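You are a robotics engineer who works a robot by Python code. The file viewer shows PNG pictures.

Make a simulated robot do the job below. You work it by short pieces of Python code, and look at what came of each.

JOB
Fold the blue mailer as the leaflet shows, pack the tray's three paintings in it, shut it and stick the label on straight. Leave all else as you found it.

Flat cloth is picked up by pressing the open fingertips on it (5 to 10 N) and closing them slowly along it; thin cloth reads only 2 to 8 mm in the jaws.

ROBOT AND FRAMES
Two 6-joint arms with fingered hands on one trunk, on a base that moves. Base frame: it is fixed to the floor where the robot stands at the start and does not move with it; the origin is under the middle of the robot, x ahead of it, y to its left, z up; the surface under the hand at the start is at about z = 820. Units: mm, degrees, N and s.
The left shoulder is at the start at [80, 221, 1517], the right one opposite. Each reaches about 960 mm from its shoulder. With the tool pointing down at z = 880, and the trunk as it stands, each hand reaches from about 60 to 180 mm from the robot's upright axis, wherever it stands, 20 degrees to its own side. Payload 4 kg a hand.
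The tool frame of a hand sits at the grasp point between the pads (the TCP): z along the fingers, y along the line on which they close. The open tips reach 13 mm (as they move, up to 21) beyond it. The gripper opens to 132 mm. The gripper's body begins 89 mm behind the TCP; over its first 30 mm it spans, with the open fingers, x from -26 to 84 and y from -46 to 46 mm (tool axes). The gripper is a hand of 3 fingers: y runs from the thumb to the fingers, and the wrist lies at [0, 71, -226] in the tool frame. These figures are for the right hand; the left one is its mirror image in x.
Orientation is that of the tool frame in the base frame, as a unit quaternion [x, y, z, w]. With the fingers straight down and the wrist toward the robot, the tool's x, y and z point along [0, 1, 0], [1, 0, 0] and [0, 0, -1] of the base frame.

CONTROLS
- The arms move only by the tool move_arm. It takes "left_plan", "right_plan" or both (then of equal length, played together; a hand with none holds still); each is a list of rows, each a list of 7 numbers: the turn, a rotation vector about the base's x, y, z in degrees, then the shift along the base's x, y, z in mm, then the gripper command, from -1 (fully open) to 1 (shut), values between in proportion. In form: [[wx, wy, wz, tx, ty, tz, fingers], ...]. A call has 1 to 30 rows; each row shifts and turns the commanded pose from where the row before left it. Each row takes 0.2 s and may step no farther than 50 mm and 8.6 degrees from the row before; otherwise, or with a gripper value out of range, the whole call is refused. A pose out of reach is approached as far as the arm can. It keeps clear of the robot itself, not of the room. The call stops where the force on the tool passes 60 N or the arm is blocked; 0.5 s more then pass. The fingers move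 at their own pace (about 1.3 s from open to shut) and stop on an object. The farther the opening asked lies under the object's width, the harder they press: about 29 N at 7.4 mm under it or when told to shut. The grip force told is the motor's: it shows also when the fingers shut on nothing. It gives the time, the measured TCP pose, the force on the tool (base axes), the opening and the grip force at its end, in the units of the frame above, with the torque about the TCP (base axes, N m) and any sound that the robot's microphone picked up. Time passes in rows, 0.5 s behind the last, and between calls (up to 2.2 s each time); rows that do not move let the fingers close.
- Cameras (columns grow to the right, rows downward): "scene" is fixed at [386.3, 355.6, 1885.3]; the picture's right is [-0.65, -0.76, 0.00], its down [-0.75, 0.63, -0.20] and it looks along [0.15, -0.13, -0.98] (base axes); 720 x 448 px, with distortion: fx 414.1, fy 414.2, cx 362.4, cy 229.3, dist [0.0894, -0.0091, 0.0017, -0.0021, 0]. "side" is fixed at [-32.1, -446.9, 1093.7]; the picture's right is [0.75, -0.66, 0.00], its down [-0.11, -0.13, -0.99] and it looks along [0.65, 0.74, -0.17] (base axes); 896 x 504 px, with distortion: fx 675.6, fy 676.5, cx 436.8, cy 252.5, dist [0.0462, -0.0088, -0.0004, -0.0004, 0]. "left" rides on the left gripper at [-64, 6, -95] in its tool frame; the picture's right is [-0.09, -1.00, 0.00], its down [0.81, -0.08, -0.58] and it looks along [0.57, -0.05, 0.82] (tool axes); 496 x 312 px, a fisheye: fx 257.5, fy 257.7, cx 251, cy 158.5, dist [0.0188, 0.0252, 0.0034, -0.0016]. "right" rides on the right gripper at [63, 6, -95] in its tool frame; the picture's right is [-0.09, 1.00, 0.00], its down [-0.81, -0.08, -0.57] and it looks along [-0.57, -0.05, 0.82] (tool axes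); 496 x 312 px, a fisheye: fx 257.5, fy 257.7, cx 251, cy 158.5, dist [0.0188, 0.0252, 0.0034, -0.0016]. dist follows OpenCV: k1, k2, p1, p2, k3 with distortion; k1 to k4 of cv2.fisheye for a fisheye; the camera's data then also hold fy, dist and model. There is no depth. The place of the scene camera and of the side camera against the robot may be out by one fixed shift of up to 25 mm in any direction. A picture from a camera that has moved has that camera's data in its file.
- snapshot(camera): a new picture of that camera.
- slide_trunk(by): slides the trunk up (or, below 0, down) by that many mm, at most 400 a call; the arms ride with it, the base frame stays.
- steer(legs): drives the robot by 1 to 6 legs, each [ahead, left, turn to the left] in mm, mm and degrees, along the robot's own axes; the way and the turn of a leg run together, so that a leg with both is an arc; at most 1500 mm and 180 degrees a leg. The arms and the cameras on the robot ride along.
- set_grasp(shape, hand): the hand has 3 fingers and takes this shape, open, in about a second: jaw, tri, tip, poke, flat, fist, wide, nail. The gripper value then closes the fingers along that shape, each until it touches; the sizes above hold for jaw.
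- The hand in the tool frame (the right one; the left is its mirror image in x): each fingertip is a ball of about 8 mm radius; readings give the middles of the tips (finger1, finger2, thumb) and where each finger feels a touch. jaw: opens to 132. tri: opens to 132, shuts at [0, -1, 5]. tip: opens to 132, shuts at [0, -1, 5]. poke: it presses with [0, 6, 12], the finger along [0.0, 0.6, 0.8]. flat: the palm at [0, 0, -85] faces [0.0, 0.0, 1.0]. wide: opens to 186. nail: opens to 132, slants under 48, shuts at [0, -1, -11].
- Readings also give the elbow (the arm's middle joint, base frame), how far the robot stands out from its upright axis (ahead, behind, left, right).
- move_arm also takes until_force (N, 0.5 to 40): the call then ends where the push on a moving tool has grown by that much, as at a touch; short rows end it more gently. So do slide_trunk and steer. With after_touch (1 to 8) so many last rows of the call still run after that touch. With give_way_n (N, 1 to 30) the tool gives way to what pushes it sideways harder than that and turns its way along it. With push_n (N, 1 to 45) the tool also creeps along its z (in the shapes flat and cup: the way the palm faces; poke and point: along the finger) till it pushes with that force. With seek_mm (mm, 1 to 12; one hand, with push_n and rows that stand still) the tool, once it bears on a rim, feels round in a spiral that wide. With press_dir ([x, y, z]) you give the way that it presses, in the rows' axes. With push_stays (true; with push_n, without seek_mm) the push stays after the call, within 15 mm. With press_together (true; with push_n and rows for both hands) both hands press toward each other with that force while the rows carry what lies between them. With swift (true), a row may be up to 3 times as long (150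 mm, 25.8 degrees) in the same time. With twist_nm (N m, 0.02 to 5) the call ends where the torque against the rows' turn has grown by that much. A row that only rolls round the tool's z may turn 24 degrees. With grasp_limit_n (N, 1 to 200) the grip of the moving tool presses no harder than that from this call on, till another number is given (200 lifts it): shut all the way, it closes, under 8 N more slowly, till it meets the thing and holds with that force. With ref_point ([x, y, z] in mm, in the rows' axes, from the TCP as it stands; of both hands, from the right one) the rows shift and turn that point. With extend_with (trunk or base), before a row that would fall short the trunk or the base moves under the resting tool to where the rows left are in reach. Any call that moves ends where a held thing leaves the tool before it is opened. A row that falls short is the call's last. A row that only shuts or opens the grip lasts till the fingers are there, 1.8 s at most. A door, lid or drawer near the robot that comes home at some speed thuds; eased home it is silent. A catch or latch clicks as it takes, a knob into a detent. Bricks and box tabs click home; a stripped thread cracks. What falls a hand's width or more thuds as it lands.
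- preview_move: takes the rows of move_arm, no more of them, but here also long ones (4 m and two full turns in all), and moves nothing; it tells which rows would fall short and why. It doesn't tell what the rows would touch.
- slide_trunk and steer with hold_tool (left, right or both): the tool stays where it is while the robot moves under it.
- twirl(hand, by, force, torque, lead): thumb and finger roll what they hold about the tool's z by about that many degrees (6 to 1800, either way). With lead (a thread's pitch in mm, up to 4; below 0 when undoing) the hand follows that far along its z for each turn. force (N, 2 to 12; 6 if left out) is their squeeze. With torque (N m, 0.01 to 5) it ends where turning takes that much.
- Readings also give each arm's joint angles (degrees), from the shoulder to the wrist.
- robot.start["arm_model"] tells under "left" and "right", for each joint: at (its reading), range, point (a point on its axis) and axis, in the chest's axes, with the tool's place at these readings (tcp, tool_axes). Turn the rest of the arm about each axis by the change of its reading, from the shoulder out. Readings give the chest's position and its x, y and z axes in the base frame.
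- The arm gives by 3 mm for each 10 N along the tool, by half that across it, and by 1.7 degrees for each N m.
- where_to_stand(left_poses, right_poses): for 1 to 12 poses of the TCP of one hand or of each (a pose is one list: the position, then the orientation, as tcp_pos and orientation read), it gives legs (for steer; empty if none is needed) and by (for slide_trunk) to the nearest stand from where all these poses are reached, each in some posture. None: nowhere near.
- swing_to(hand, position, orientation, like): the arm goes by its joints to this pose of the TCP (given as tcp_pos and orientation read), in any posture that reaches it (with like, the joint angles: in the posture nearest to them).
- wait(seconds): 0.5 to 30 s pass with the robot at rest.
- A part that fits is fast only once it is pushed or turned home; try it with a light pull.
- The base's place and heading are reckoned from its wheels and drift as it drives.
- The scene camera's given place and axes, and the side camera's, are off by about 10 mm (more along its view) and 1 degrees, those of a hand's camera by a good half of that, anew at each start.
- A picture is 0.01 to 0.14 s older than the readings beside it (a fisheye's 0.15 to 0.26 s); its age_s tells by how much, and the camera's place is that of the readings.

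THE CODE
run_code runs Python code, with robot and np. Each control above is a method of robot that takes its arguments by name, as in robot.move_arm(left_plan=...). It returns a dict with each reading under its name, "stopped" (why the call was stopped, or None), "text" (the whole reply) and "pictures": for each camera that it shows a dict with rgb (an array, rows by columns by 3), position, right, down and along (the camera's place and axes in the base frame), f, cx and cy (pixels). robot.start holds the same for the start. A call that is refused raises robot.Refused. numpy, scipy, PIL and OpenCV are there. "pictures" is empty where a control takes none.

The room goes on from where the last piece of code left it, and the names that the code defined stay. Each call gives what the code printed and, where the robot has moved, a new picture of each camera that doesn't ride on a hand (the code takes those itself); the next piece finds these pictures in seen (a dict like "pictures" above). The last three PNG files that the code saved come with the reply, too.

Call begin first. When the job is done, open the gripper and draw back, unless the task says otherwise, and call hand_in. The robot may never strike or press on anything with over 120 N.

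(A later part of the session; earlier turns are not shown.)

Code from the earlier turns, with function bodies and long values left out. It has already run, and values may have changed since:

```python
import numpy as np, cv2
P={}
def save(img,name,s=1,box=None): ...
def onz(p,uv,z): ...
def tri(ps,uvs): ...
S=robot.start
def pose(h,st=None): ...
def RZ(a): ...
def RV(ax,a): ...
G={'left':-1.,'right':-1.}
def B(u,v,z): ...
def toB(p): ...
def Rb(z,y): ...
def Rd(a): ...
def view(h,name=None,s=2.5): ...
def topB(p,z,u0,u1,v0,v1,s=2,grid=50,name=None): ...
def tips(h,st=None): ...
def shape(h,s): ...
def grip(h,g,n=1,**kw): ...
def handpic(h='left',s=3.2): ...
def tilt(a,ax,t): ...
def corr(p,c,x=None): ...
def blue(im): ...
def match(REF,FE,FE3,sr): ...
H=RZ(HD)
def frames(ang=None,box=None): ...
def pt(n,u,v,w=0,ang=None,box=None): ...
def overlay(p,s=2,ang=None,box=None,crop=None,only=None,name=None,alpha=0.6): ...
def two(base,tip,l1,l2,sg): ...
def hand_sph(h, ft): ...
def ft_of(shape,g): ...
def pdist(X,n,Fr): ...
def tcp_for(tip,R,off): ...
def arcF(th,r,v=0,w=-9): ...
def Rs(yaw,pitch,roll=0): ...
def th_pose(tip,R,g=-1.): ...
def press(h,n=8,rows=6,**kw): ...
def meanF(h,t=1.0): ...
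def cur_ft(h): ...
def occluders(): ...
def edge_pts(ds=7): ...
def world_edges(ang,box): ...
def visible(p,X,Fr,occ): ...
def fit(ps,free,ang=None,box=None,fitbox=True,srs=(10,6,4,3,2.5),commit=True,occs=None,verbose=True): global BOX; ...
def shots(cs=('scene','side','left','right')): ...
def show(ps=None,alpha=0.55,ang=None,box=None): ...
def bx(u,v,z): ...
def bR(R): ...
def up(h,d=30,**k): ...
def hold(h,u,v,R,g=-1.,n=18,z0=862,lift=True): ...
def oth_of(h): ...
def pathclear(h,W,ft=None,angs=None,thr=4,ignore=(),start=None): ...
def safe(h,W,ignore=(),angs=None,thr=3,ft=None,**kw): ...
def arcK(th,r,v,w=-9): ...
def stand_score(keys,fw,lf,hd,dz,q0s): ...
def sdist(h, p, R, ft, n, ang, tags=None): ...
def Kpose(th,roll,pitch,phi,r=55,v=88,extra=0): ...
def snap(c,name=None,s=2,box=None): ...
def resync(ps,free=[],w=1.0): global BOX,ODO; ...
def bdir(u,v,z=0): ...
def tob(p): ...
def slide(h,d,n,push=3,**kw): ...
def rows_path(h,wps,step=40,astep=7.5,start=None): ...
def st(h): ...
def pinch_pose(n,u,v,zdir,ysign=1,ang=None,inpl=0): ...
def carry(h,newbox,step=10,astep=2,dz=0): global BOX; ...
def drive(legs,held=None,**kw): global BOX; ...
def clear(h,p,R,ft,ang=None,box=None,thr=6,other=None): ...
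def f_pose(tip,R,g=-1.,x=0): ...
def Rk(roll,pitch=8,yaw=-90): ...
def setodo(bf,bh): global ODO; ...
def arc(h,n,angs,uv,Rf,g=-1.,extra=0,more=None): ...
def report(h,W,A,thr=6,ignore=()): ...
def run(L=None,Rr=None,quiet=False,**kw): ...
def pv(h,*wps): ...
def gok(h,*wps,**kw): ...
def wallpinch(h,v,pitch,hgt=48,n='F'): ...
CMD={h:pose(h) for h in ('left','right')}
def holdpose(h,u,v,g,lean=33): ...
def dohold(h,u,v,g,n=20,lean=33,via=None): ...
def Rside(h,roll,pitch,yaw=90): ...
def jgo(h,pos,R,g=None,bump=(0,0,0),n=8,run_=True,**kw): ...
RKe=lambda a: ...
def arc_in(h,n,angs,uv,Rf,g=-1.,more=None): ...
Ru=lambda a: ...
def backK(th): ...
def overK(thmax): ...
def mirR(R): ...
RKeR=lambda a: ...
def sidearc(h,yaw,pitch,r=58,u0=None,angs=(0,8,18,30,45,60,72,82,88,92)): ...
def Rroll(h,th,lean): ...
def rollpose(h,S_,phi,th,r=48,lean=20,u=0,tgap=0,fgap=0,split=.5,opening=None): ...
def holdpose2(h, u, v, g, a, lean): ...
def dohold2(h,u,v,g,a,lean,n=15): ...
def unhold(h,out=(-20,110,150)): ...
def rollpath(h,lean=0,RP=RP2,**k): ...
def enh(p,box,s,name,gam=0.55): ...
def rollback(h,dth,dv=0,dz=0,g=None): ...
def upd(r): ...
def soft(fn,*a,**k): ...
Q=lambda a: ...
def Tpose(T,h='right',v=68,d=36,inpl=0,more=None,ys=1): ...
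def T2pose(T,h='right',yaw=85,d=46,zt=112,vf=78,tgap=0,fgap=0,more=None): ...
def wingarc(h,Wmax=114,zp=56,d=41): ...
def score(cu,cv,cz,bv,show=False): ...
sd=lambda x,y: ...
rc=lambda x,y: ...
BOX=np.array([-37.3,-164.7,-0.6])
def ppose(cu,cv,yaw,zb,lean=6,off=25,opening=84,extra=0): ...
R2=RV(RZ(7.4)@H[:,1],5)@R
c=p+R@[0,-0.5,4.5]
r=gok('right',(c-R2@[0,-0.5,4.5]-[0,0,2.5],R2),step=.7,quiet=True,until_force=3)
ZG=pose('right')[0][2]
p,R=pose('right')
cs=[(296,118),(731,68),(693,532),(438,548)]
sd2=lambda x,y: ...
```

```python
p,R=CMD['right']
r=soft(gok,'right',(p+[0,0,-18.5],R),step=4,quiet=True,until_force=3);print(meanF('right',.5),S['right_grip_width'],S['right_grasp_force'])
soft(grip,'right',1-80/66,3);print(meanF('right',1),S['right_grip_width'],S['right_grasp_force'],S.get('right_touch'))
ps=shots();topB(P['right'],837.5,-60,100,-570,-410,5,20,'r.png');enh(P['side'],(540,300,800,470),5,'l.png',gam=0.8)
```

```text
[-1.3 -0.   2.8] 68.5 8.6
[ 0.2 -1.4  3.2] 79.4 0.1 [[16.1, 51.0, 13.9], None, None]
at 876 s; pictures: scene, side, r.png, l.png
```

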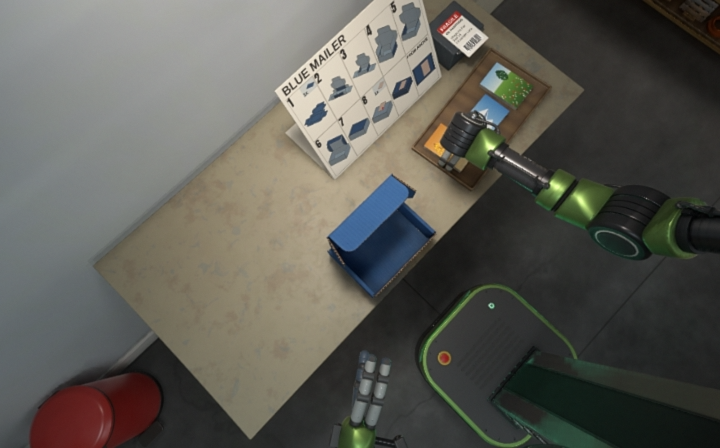

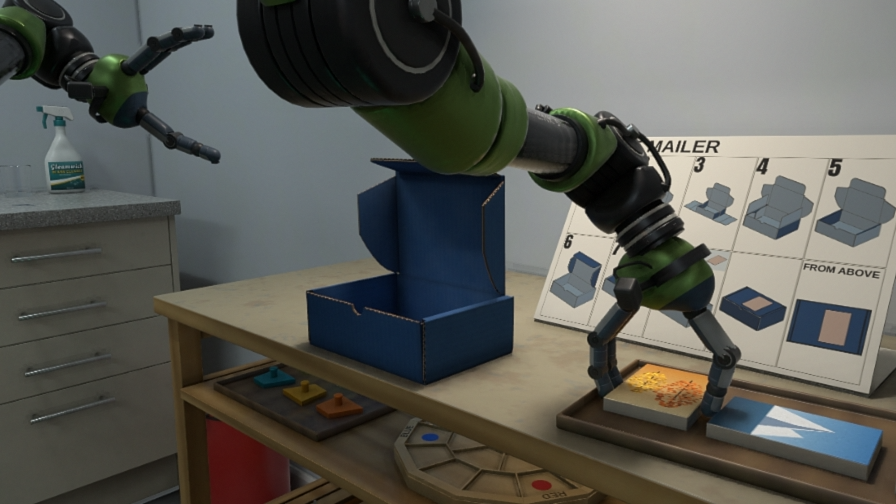

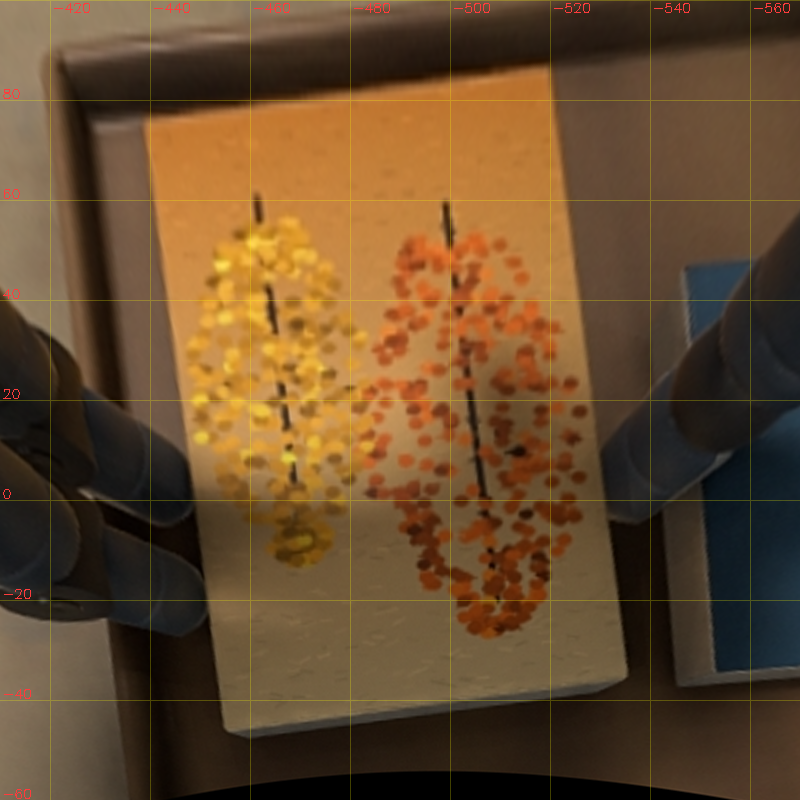

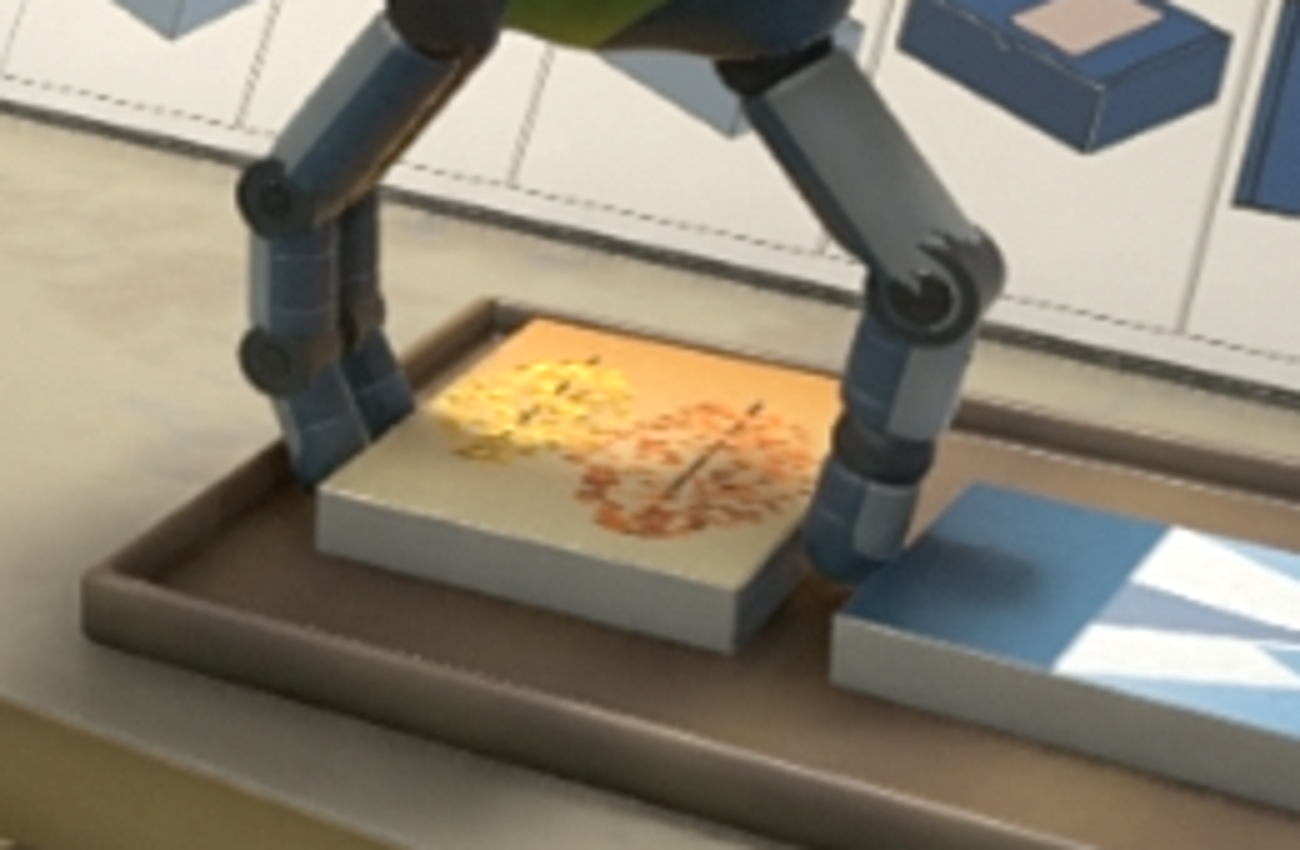

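```python
def gpose(c,yaw,lean):
    R=RZ(yaw)@RV(H[:,1],-lean)@Rd(90);return (np.array(c)-R@[0,-0.5,4.5],R)
p,R=CMD['right'];gok('right',(p+[0,0,0.6],R),quiet=True)
grip('right',1.,8,grasp_limit_n=4);print(meanF('right',.5),S['right_grip_width'],S['right_grasp_force'],S.get('right_touch'),[np.round(toB(t),1) for t in tips('right')])
p,R=CMD['right'];gok('right',(p+[0,0,28],R),step=6,quiet=True);print(meanF('right',1),S['right_grip_width'],S['right_grasp_force'],S.get('right_touch'))
assert S.get('right_touch') and 66<S['right_grip_width']<80
W=[gpose(B(-60,-470,915),4,14),gpose(bx(-92,-170,930),BOX[2],22),gpose(bx(-90,0,930),BOX[2],22)]
W2=[gpose(bx(-24,0,918),BOX[2],17),gpose(bx(-22,0,852),BOX[2],11),gpose(bx(-21,0,834),BOX[2],10)]
ft=ft_of('jaw',-0.1)
print(pathclear('right',W+W2,ft,None,16,('base','table')),pv('right',*W,*W2))
gok('right',*W,step=18,astep=3,quiet=True);print(S['right_grip_width'],S['right_grasp_force'],S.get('right_touch'))
ps=shots();fit(ps,['lid'],commit=False);fit(ps[2:],[],commit=False);show()
```

```text
[0.7 0.3 0.2] 73.3 4.1 [[12.5, 41.0, 7.0], [-10.9, 38.8, 4.6], [0.3, -38.0, 4.1]] [array([ -20.5, -445.2,  834.9]), array([   3.1, -442.5,  835.5]), array([   3.2, -532.8,  836.5])]
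[-0.1 -0.  -0.4] 73.2 4.1 [[11.9, 39.4, 4.8], [-10.9, 38.4, 5.0], [0.4, -38.0, 3.3]]
{} None
73.2 3.9 [[11.5, 38.9, 5.7], [-11.0, 38.1, 5.8], [0.0, -37.9, 4.1]]
fit box [ -37.3 -164.3   -0.7] {'lid': -1.4} med 0.42 n 1019
fit box [ -38.3 -163.4   -0.7] {} med 0.41 n 412
at 887 s; pictures: scene, side, a.png, l.png, r.png
```

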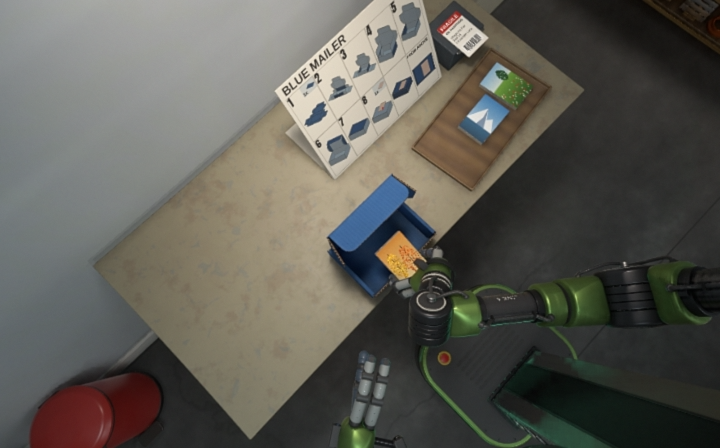

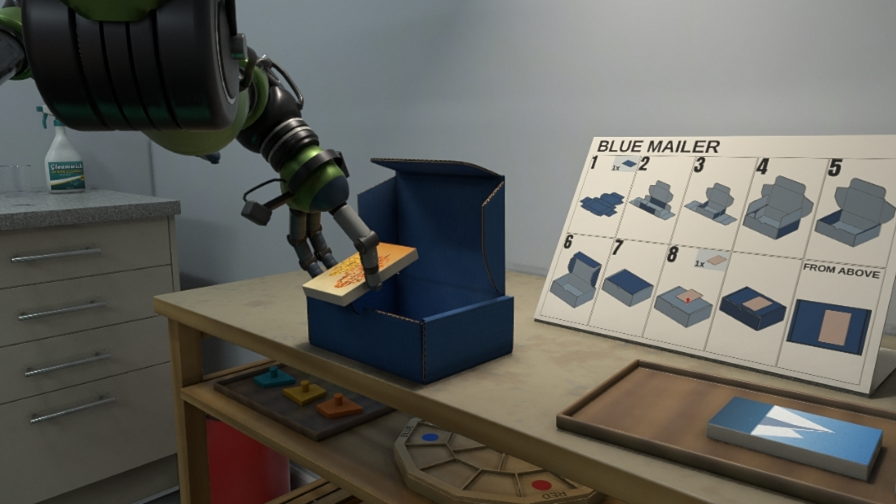

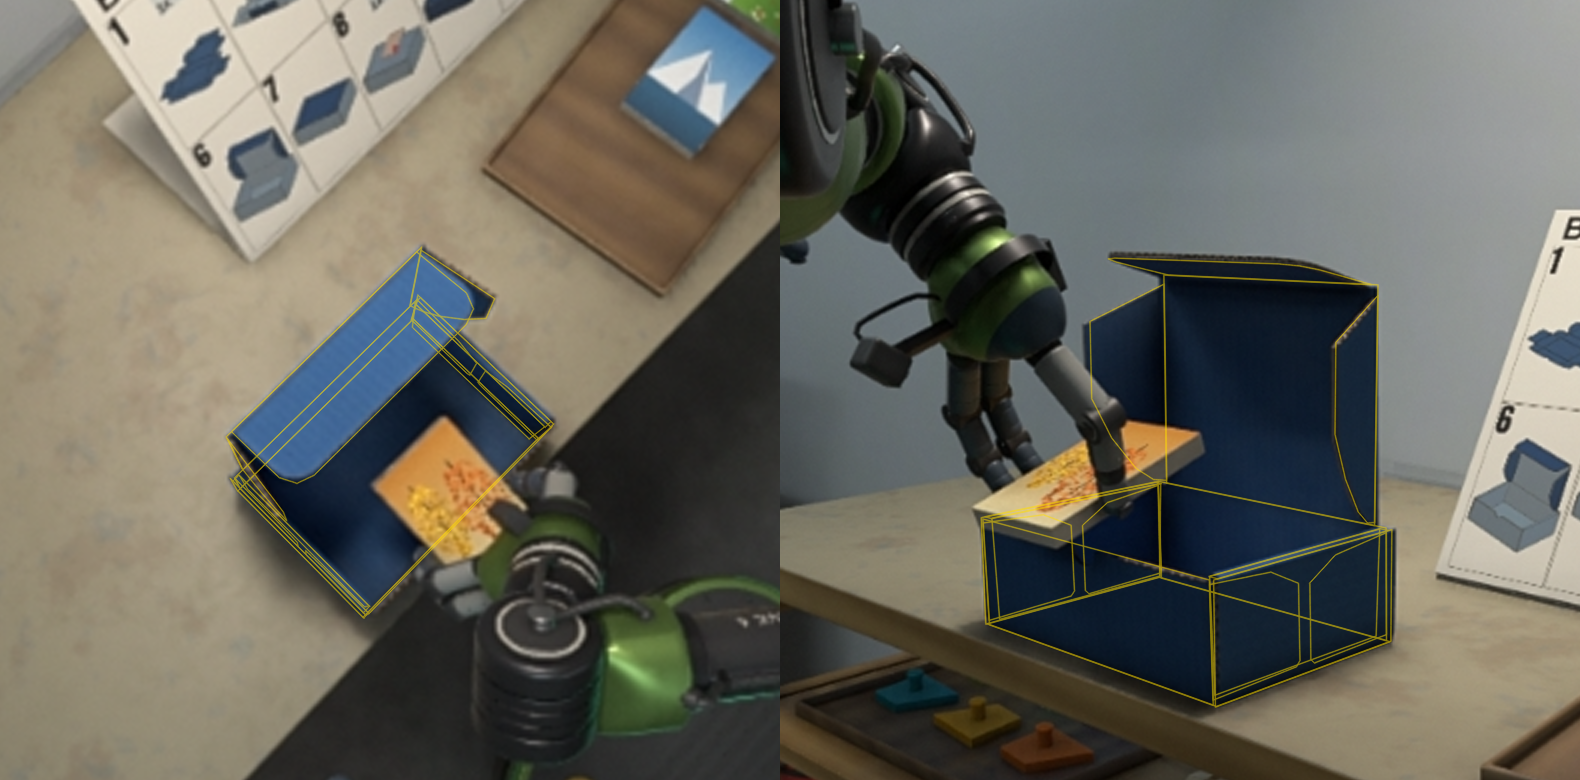

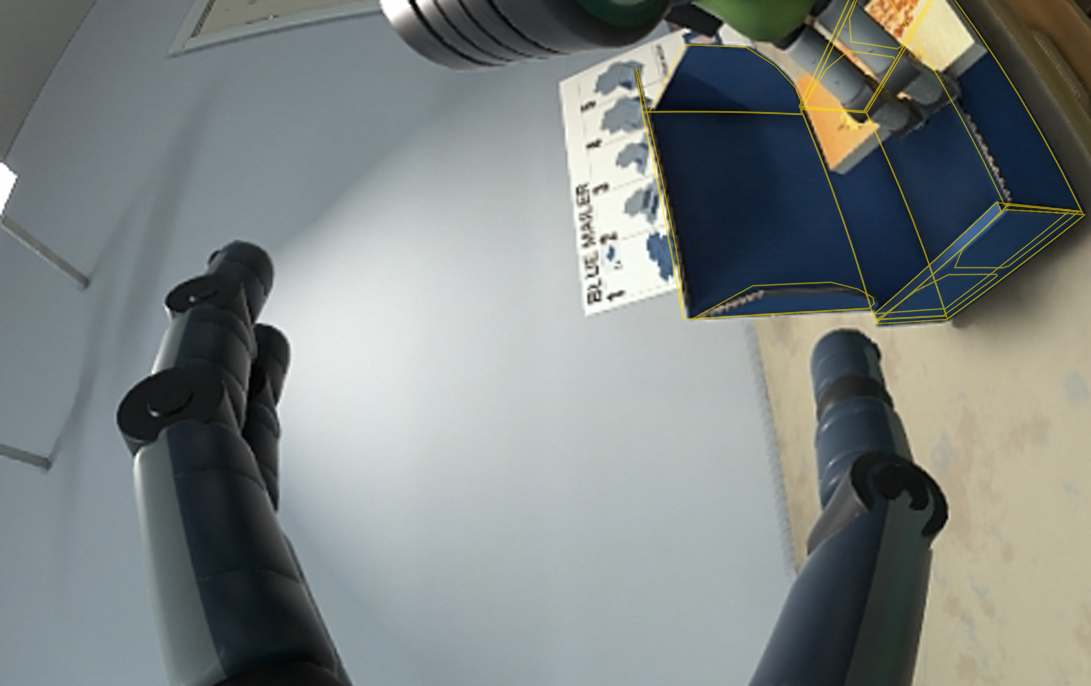

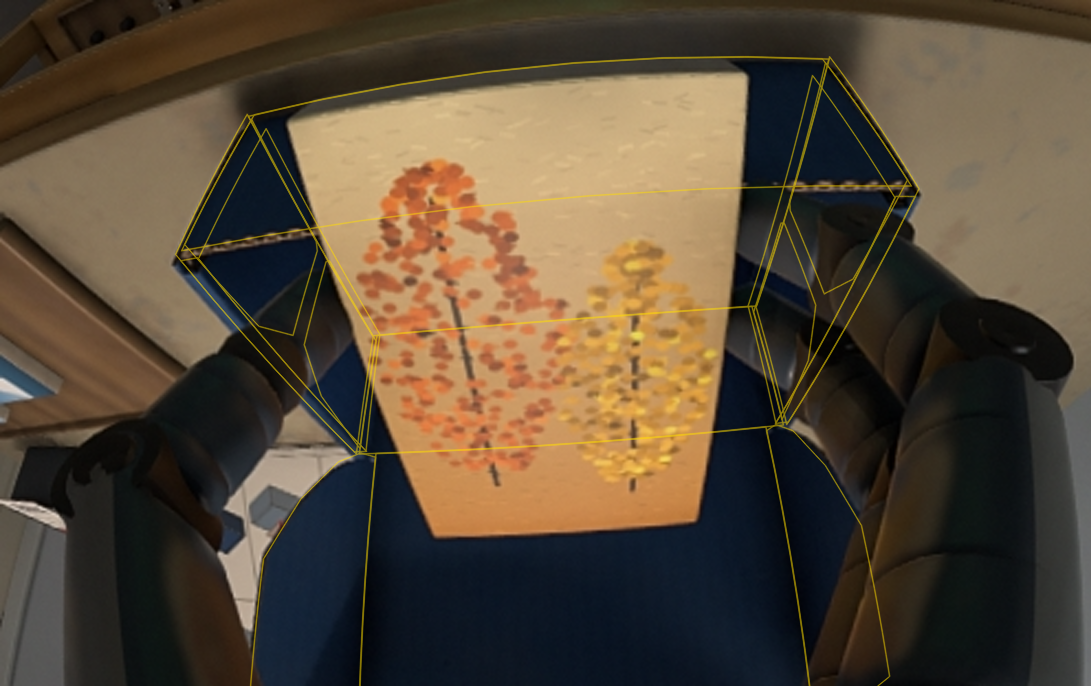

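```python
BOX=np.array([-37.6,-164,-0.7])
W2=[gpose(bx(-22,0,920),BOX[2],18),gpose(bx(-20,0,852),BOX[2],12),gpose(bx(-19,0,833.5),BOX[2],10)]
gok('right',W2[0],step=10,astep=2,quiet=True);gok('right',W2[1],step=6,astep=2,quiet=True)
print(meanF('right',.5),S['right_grip_width'],S['right_grasp_force'])
ps=shots();fit(ps[:3],['lid'],commit=False);show()
```

```text
[ 0.3 -0.1 -0.1] 73.2 4.2
fit box [ -37.8 -164.    -0.6] {'lid': -1.8} med 0.33 n 784
at 892 s; pictures: scene, side, a.png, l.png, r.png
```

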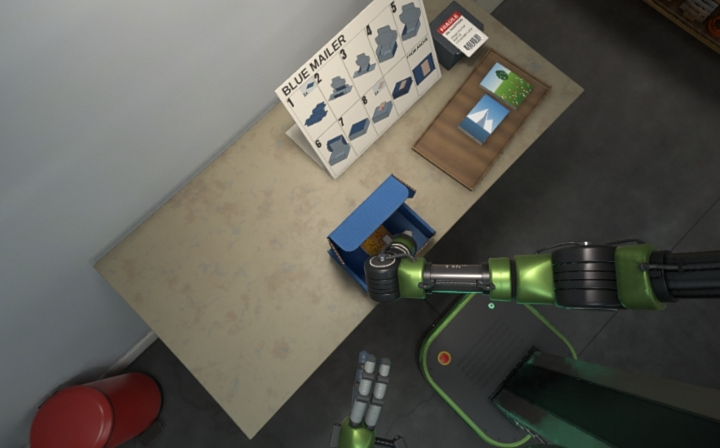

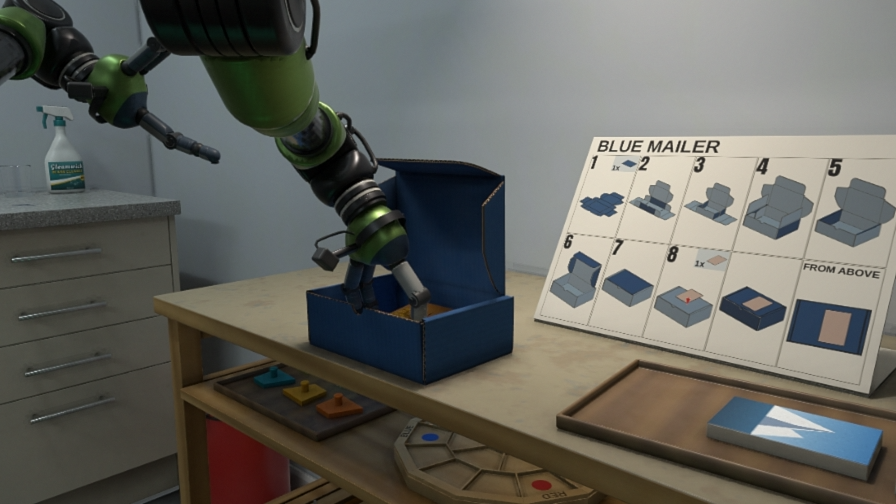

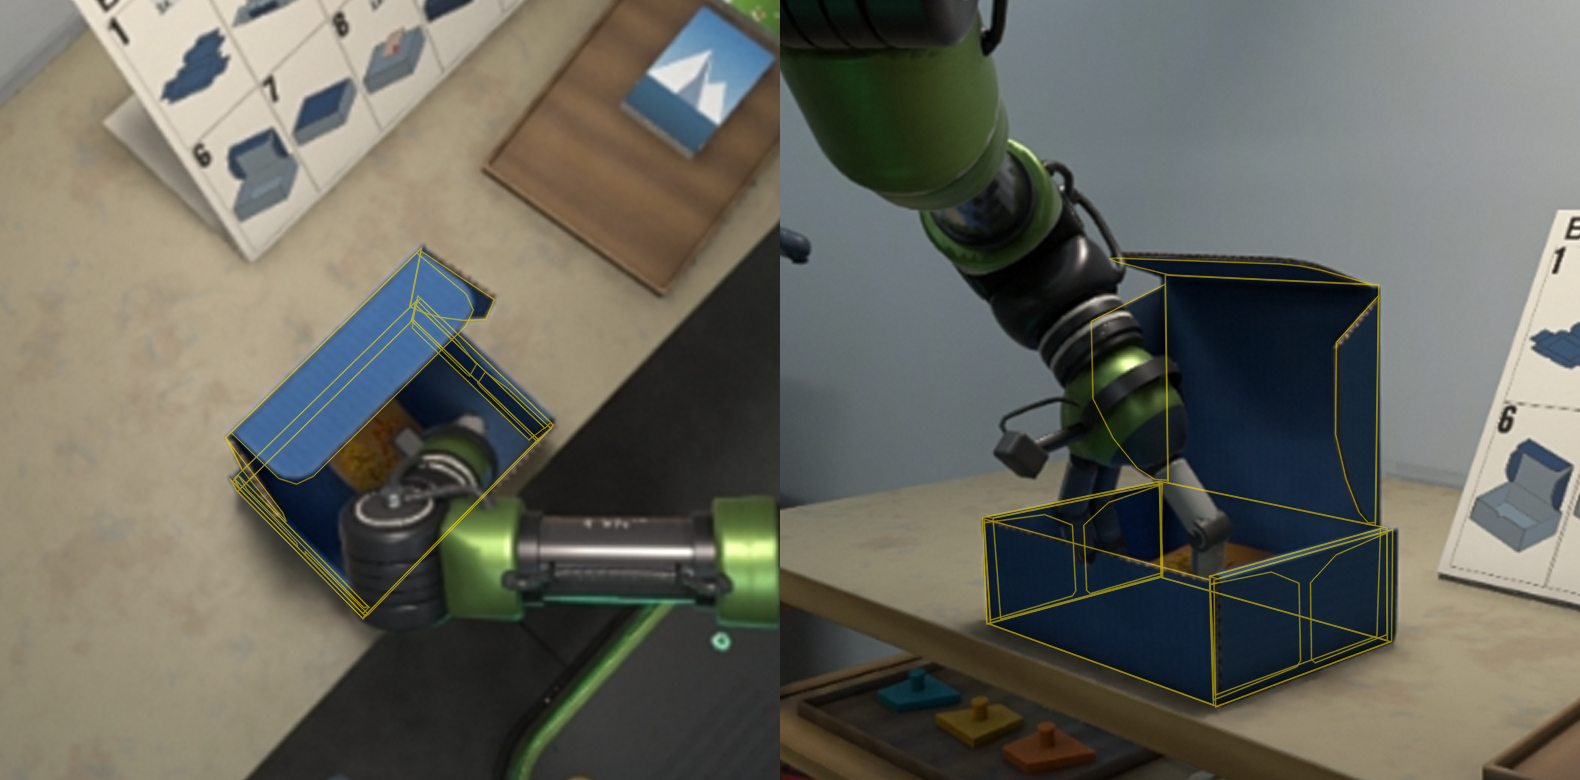

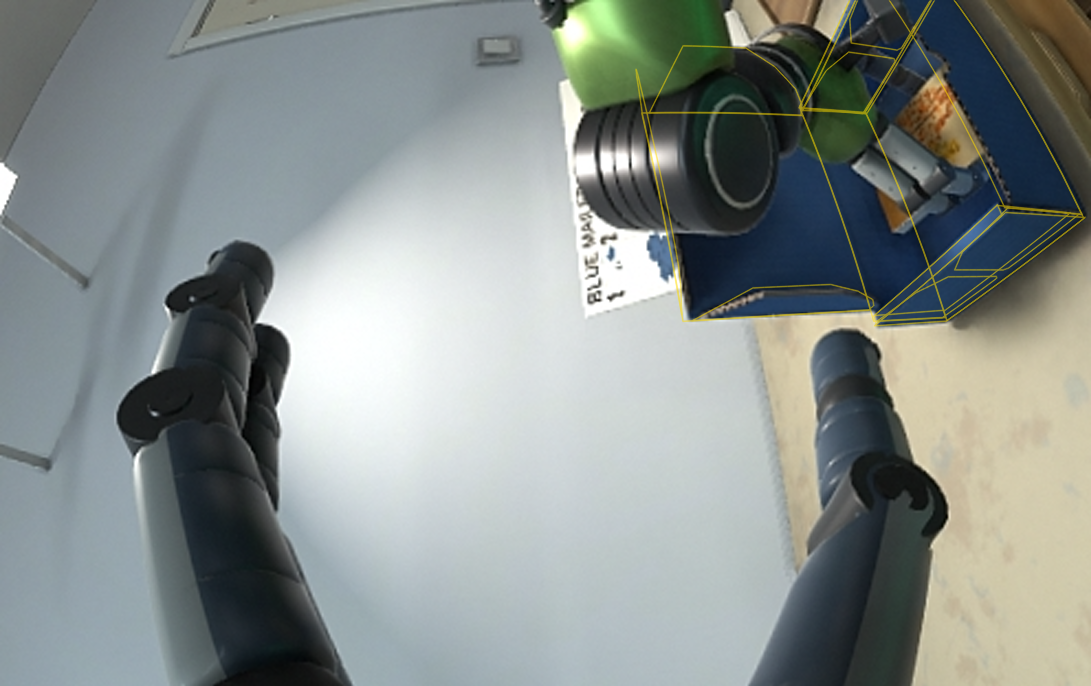

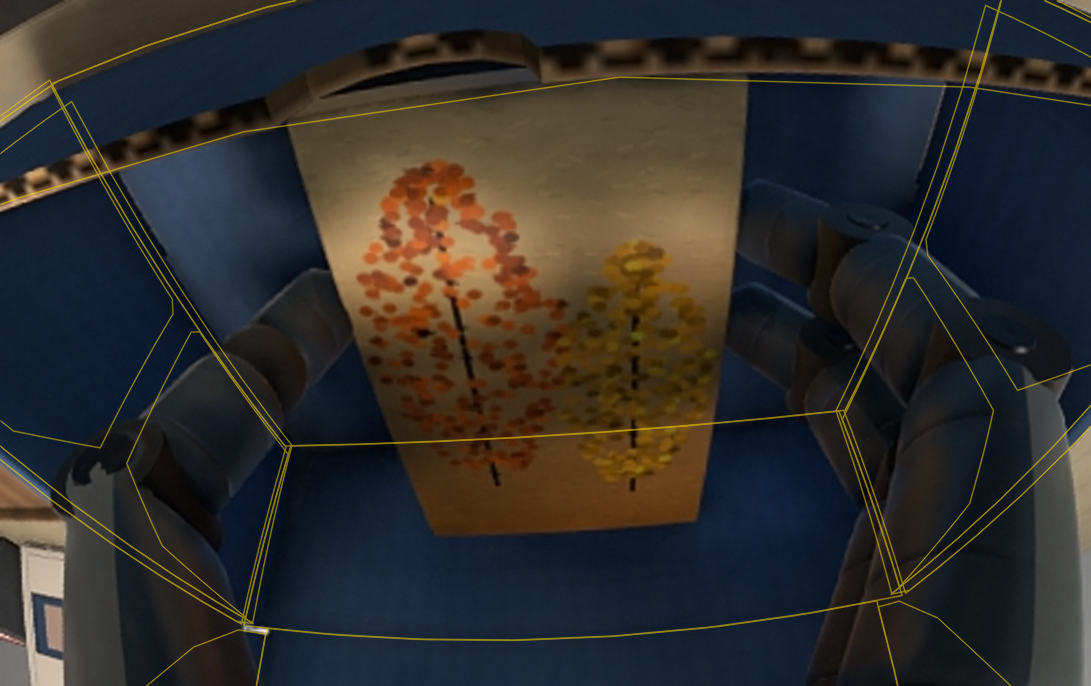

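```python
def setdown(z,opening,u=-19,lean=7):
    r=soft(gok,'right',gpose(bx(u,0,z),BOX[2],lean),step=2.5,astep=1,quiet=True,until_force=2.5);print(meanF('right',.5),S.get('right_touch'),[np.round(tob(t),1) for t in tips('right')])
    soft(grip,'right',1-(opening-10)/66,2);soft(grip,'right',1-opening/66,3);print(S.get('right_touch'),S['right_grip_width'])
def liftout():
    p,R=CMD['right']
    safe('right',[(p+[0,0,8],R)],ignore=('base','table'),step=4,thr=2)
    safe('right',[gpose(bx(-24,0,880),BOX[2],12),gpose(bx(-30,0,925),BOX[2],20),gpose(bx(-80,0,945),BOX[2],24)],ignore=('base','table'),step=14,thr=2)
setdown(833,90)
liftout()
ps=shots();fit(ps,['lid']);show()
```

```text
[0.3 0.1 0.8] [[14.0, 41.8, 9.5], [-11.0, 37.7, 4.9], [0.2, -37.7, 3.8]] [array([-29.7,  47.5, 832.3]), array([ -5.9,  48. , 835. ]), array([-17.8, -41.5, 834.6])]
None 89.4
fit box [ -37.  -164.5   -0.6] {'lid': -1.3} med 0.42 n 1128
at 902 s; pictures: scene, side, a.png, l.png, r.png
```

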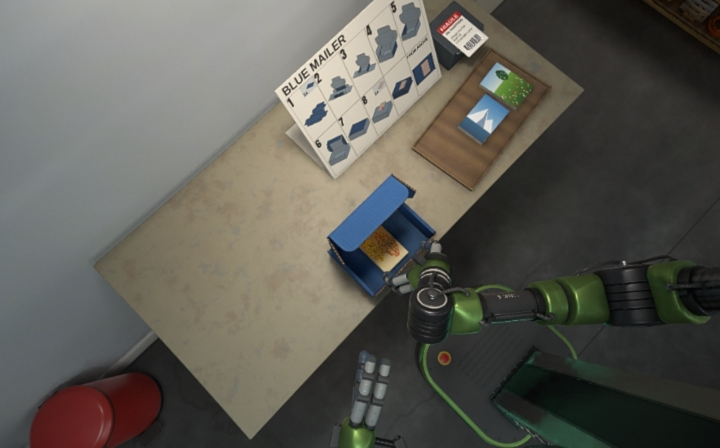

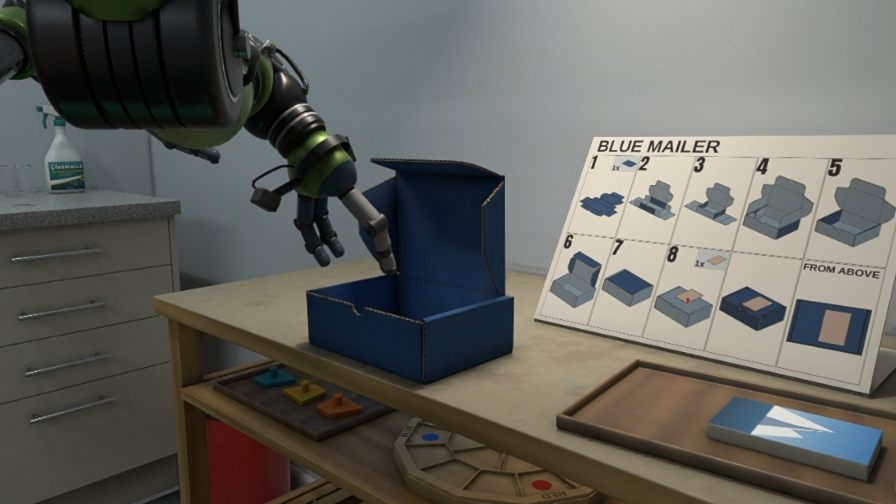

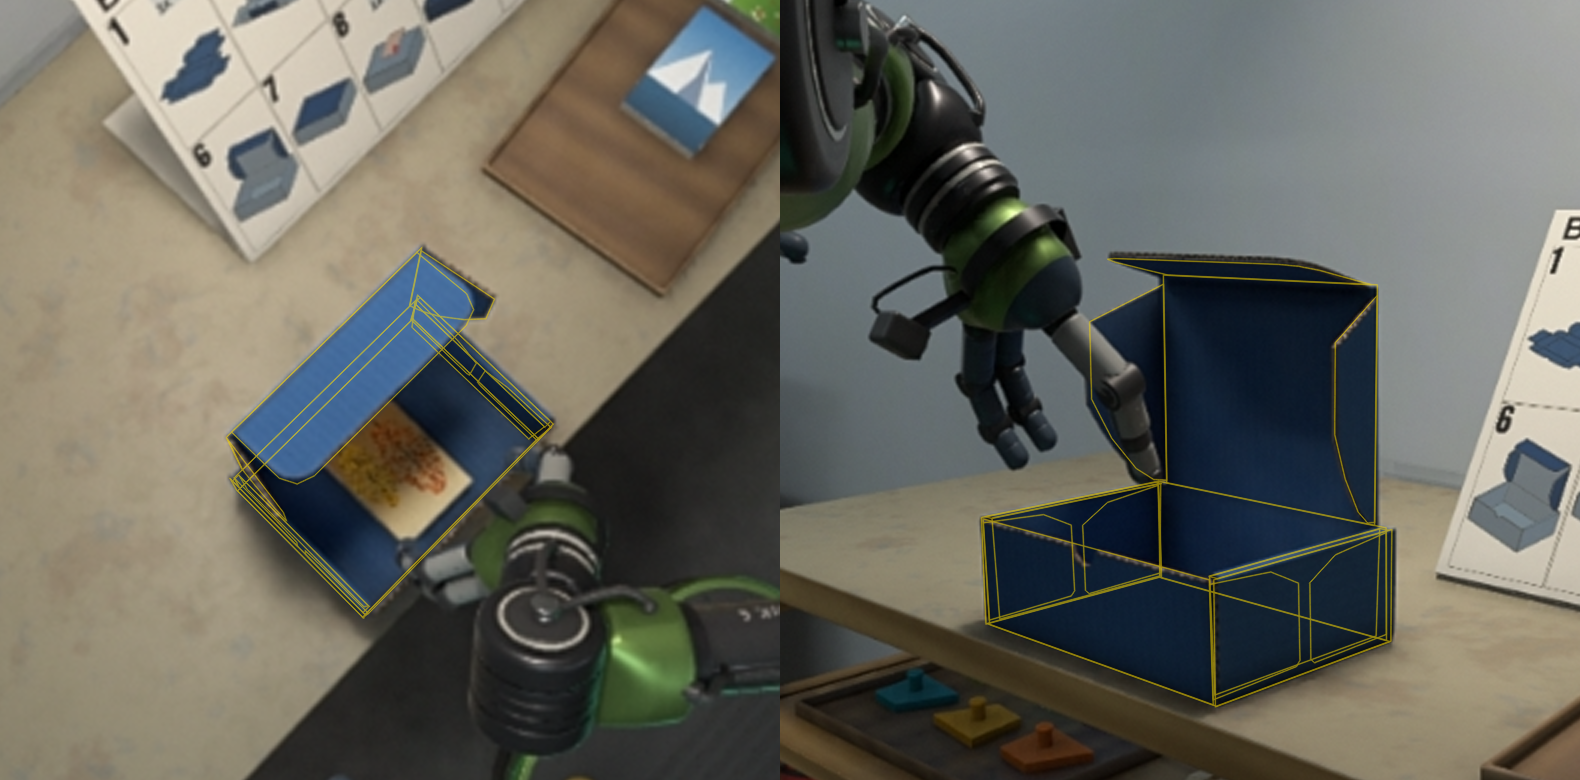

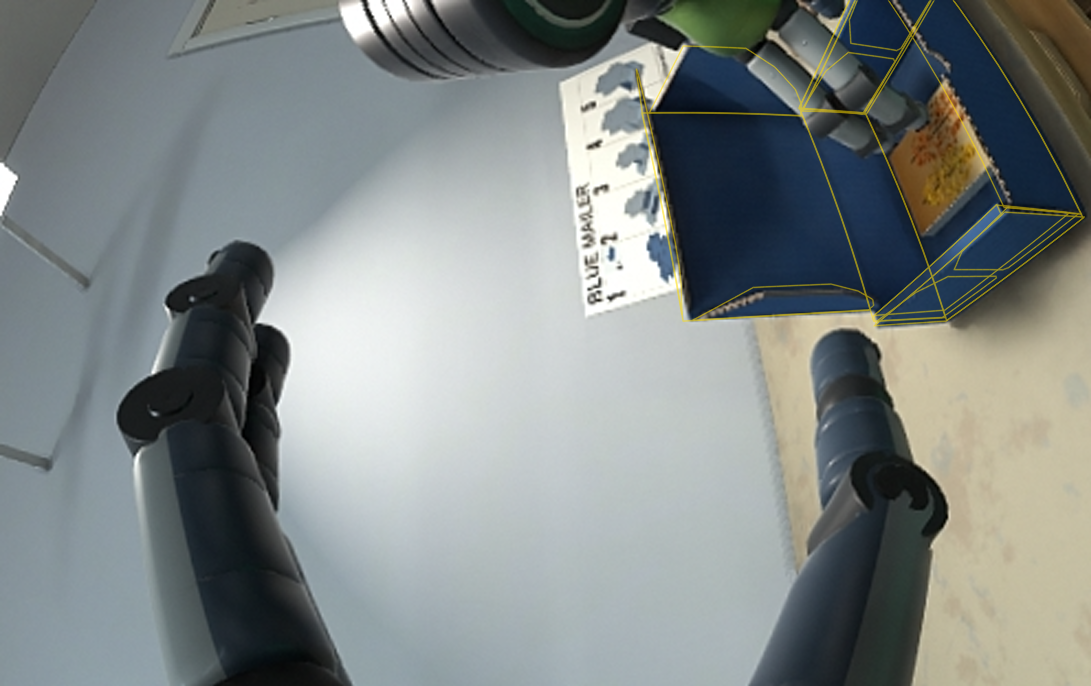

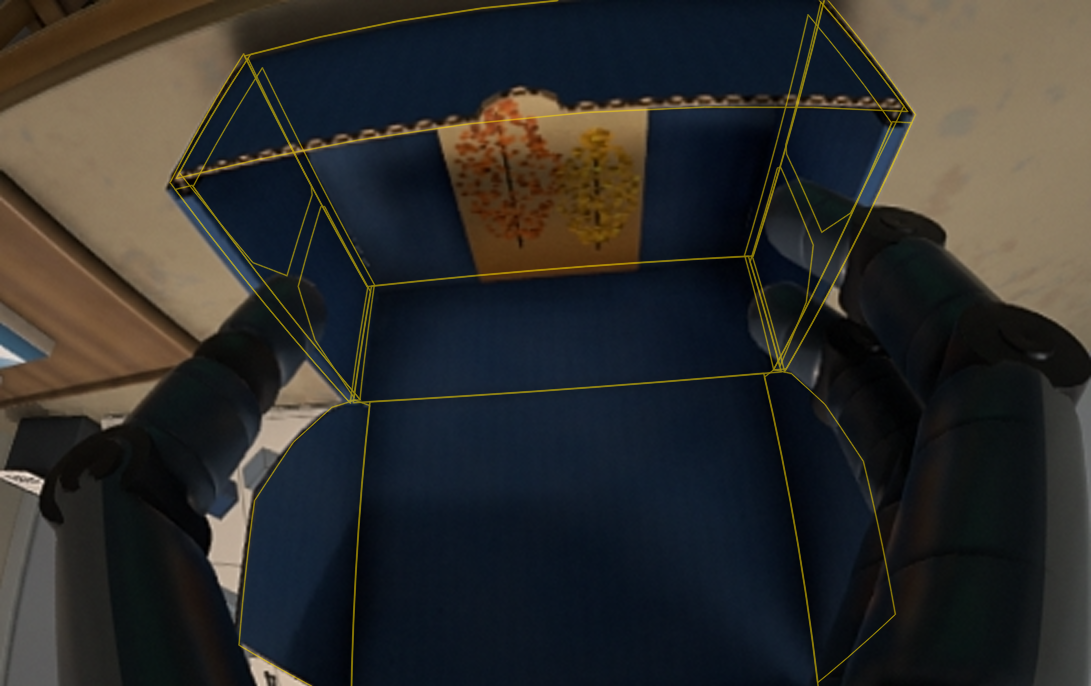

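```python
g=1-90/66
W=[(*gpose(B(-110,-400,945),2,20),g),(*gpose(B(-20,-680,915),6,8),g),(*gpose(B(12,-720,885),6,2),g)]
print(pathclear('right',W,None,None,12,()),pv('right',*W))
safe('right',W,step=35)
ps=shots();save(P['right'],'l.png',2.2);topB(P['right'],837.5,-70,130,-820,-620,5,20,'r.png');print([np.round(toB(t),1) for t in tips('right')])
```

```text
{} None
[array([  -4.5, -669.1,  879.4]), array([  18.6, -668.1,  879.9]), array([  18. , -776. ,  881.8])]
at 906 s; pictures: scene, side, l.png, r.png
```

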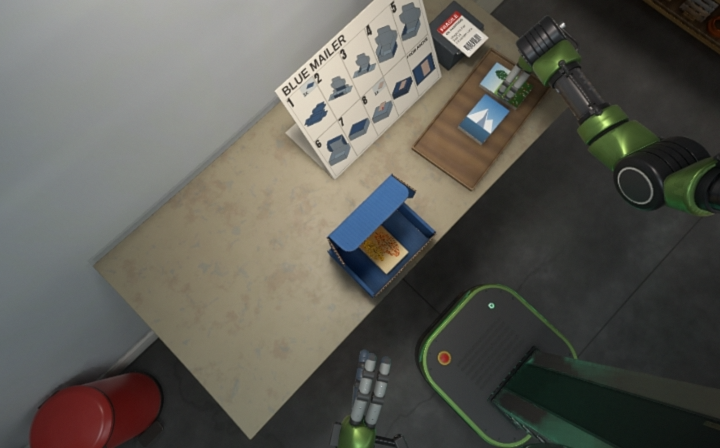

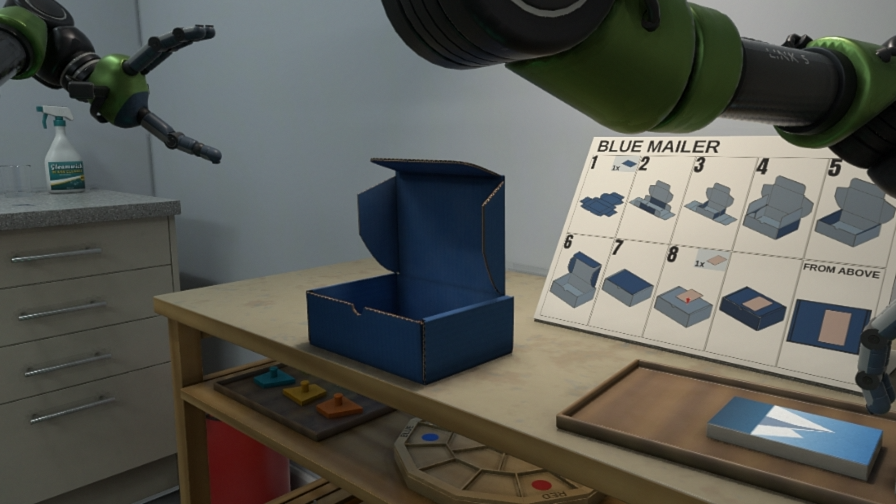

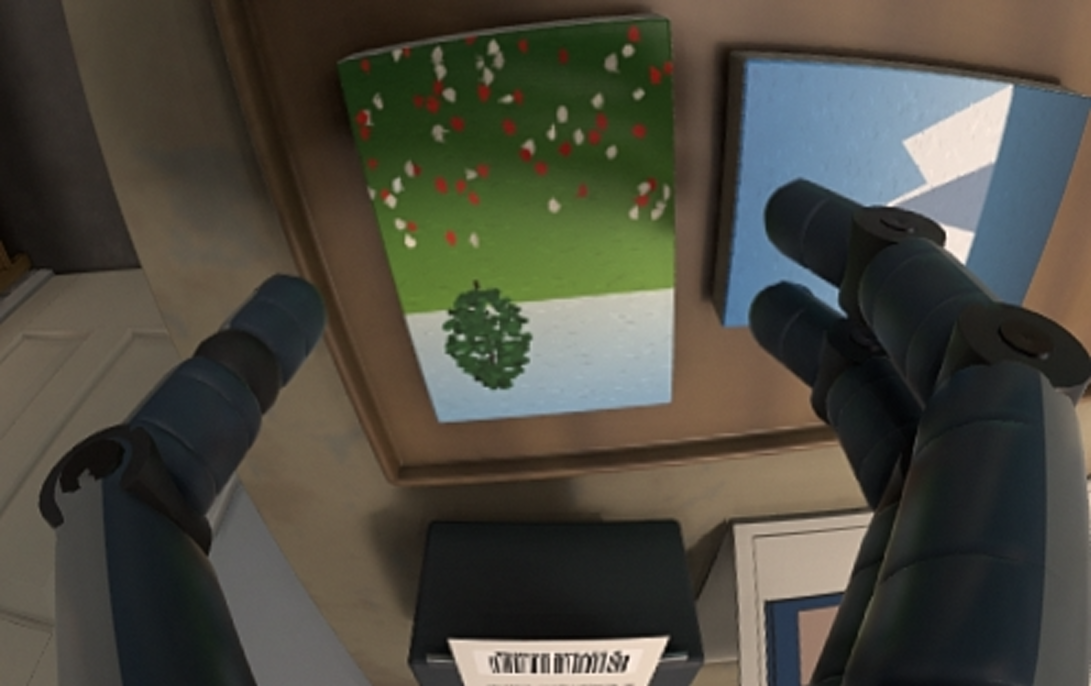

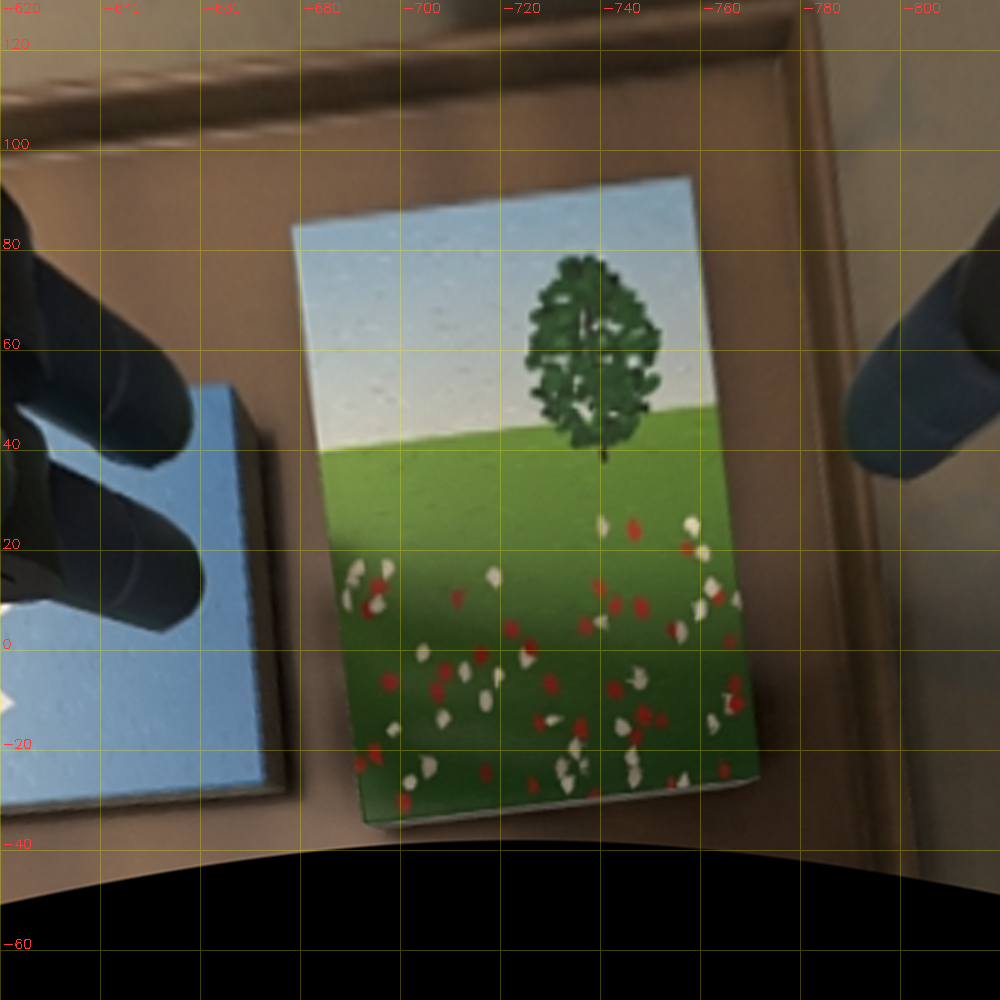

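```python
def pick(cu,cv,yaw,opening,off=22,lean=1.5,n=4):
    c=B(cu,cv,0)-RZ(yaw)@H[:,0]*off;g=1-opening/66
    gok('right',(*gpose(c+[0,0,857],yaw,lean),1-min(132,opening+8)/66),step=15,quiet=True);grip('right',g,3)
    T=np.array(tips('right'));m=((T[0]+T[1])/2+T[2])/2;print('tips',np.round(toB(T),1).tolist(),'err',np.round((m-c-[0,0,857])@H,1))
    r=gok('right',(*gpose(c+[0,0,833.5],yaw,lean),g),step=2.5,quiet=True,until_force=3);print(r['stopped'] is not None,meanF('right',.5),S.get('right_touch'),np.round(toB(np.array(tips('right'))),1).tolist())
def take(n=4):
    grip('right',1.,8,grasp_limit_n=n);print(meanF('right',.5),S['right_grip_width'],S['right_grasp_force'],S.get('right_touch'),np.round(toB(np.array(tips('right'))),1).tolist())
    p,R=CMD['right'];gok('right',(p+[0,0,28],R),step=6,quiet=True);print(meanF('right',1),S['right_grip_width'],S['right_grasp_force'],S.get('right_touch'))
pick(29.8,-726.2,6.6,82)
if max(t[2] for t in tips('right'))<837.5: take()
ps=shots();save(P['right'],'r.png',2.2)
```

```text
tips [[-9.0, -678.5, 858.6], [15.4, -676.6, 857.9], [14.7, -775.2, 860.6]] err [1.  2.3 2.5]
NEWKEY stopped in row 11 (right hand) the force on the tool changed by as much as was asked; the commanded pose now lies on the row's line, as far along as the tool got
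True [0.5 0.3 1.6] [[16.4, 51.7, 14.0], None, None] [[-11.0, -679.3, 834.1], [12.7, -676.6, 834.0], [11.6, -775.3, 835.5]]
[0.  0.3 1.3] 74.0 4.2 [[14.0, 44.1, 10.3], [-12.3, 38.6, 4.5], [1.5, -38.7, 4.8]] [[-10.7, -681.6, 834.9], [13.3, -678.5, 834.7], [10.7, -771.4, 834.7]]
[-0.1  0.  -0.5] 73.8 4.1 [[10.2, 39.2, 5.1], [-11.4, 39.3, 4.9], [0.3, -37.9, 4.2]]
at 917 s; pictures: scene, side, r.png
```

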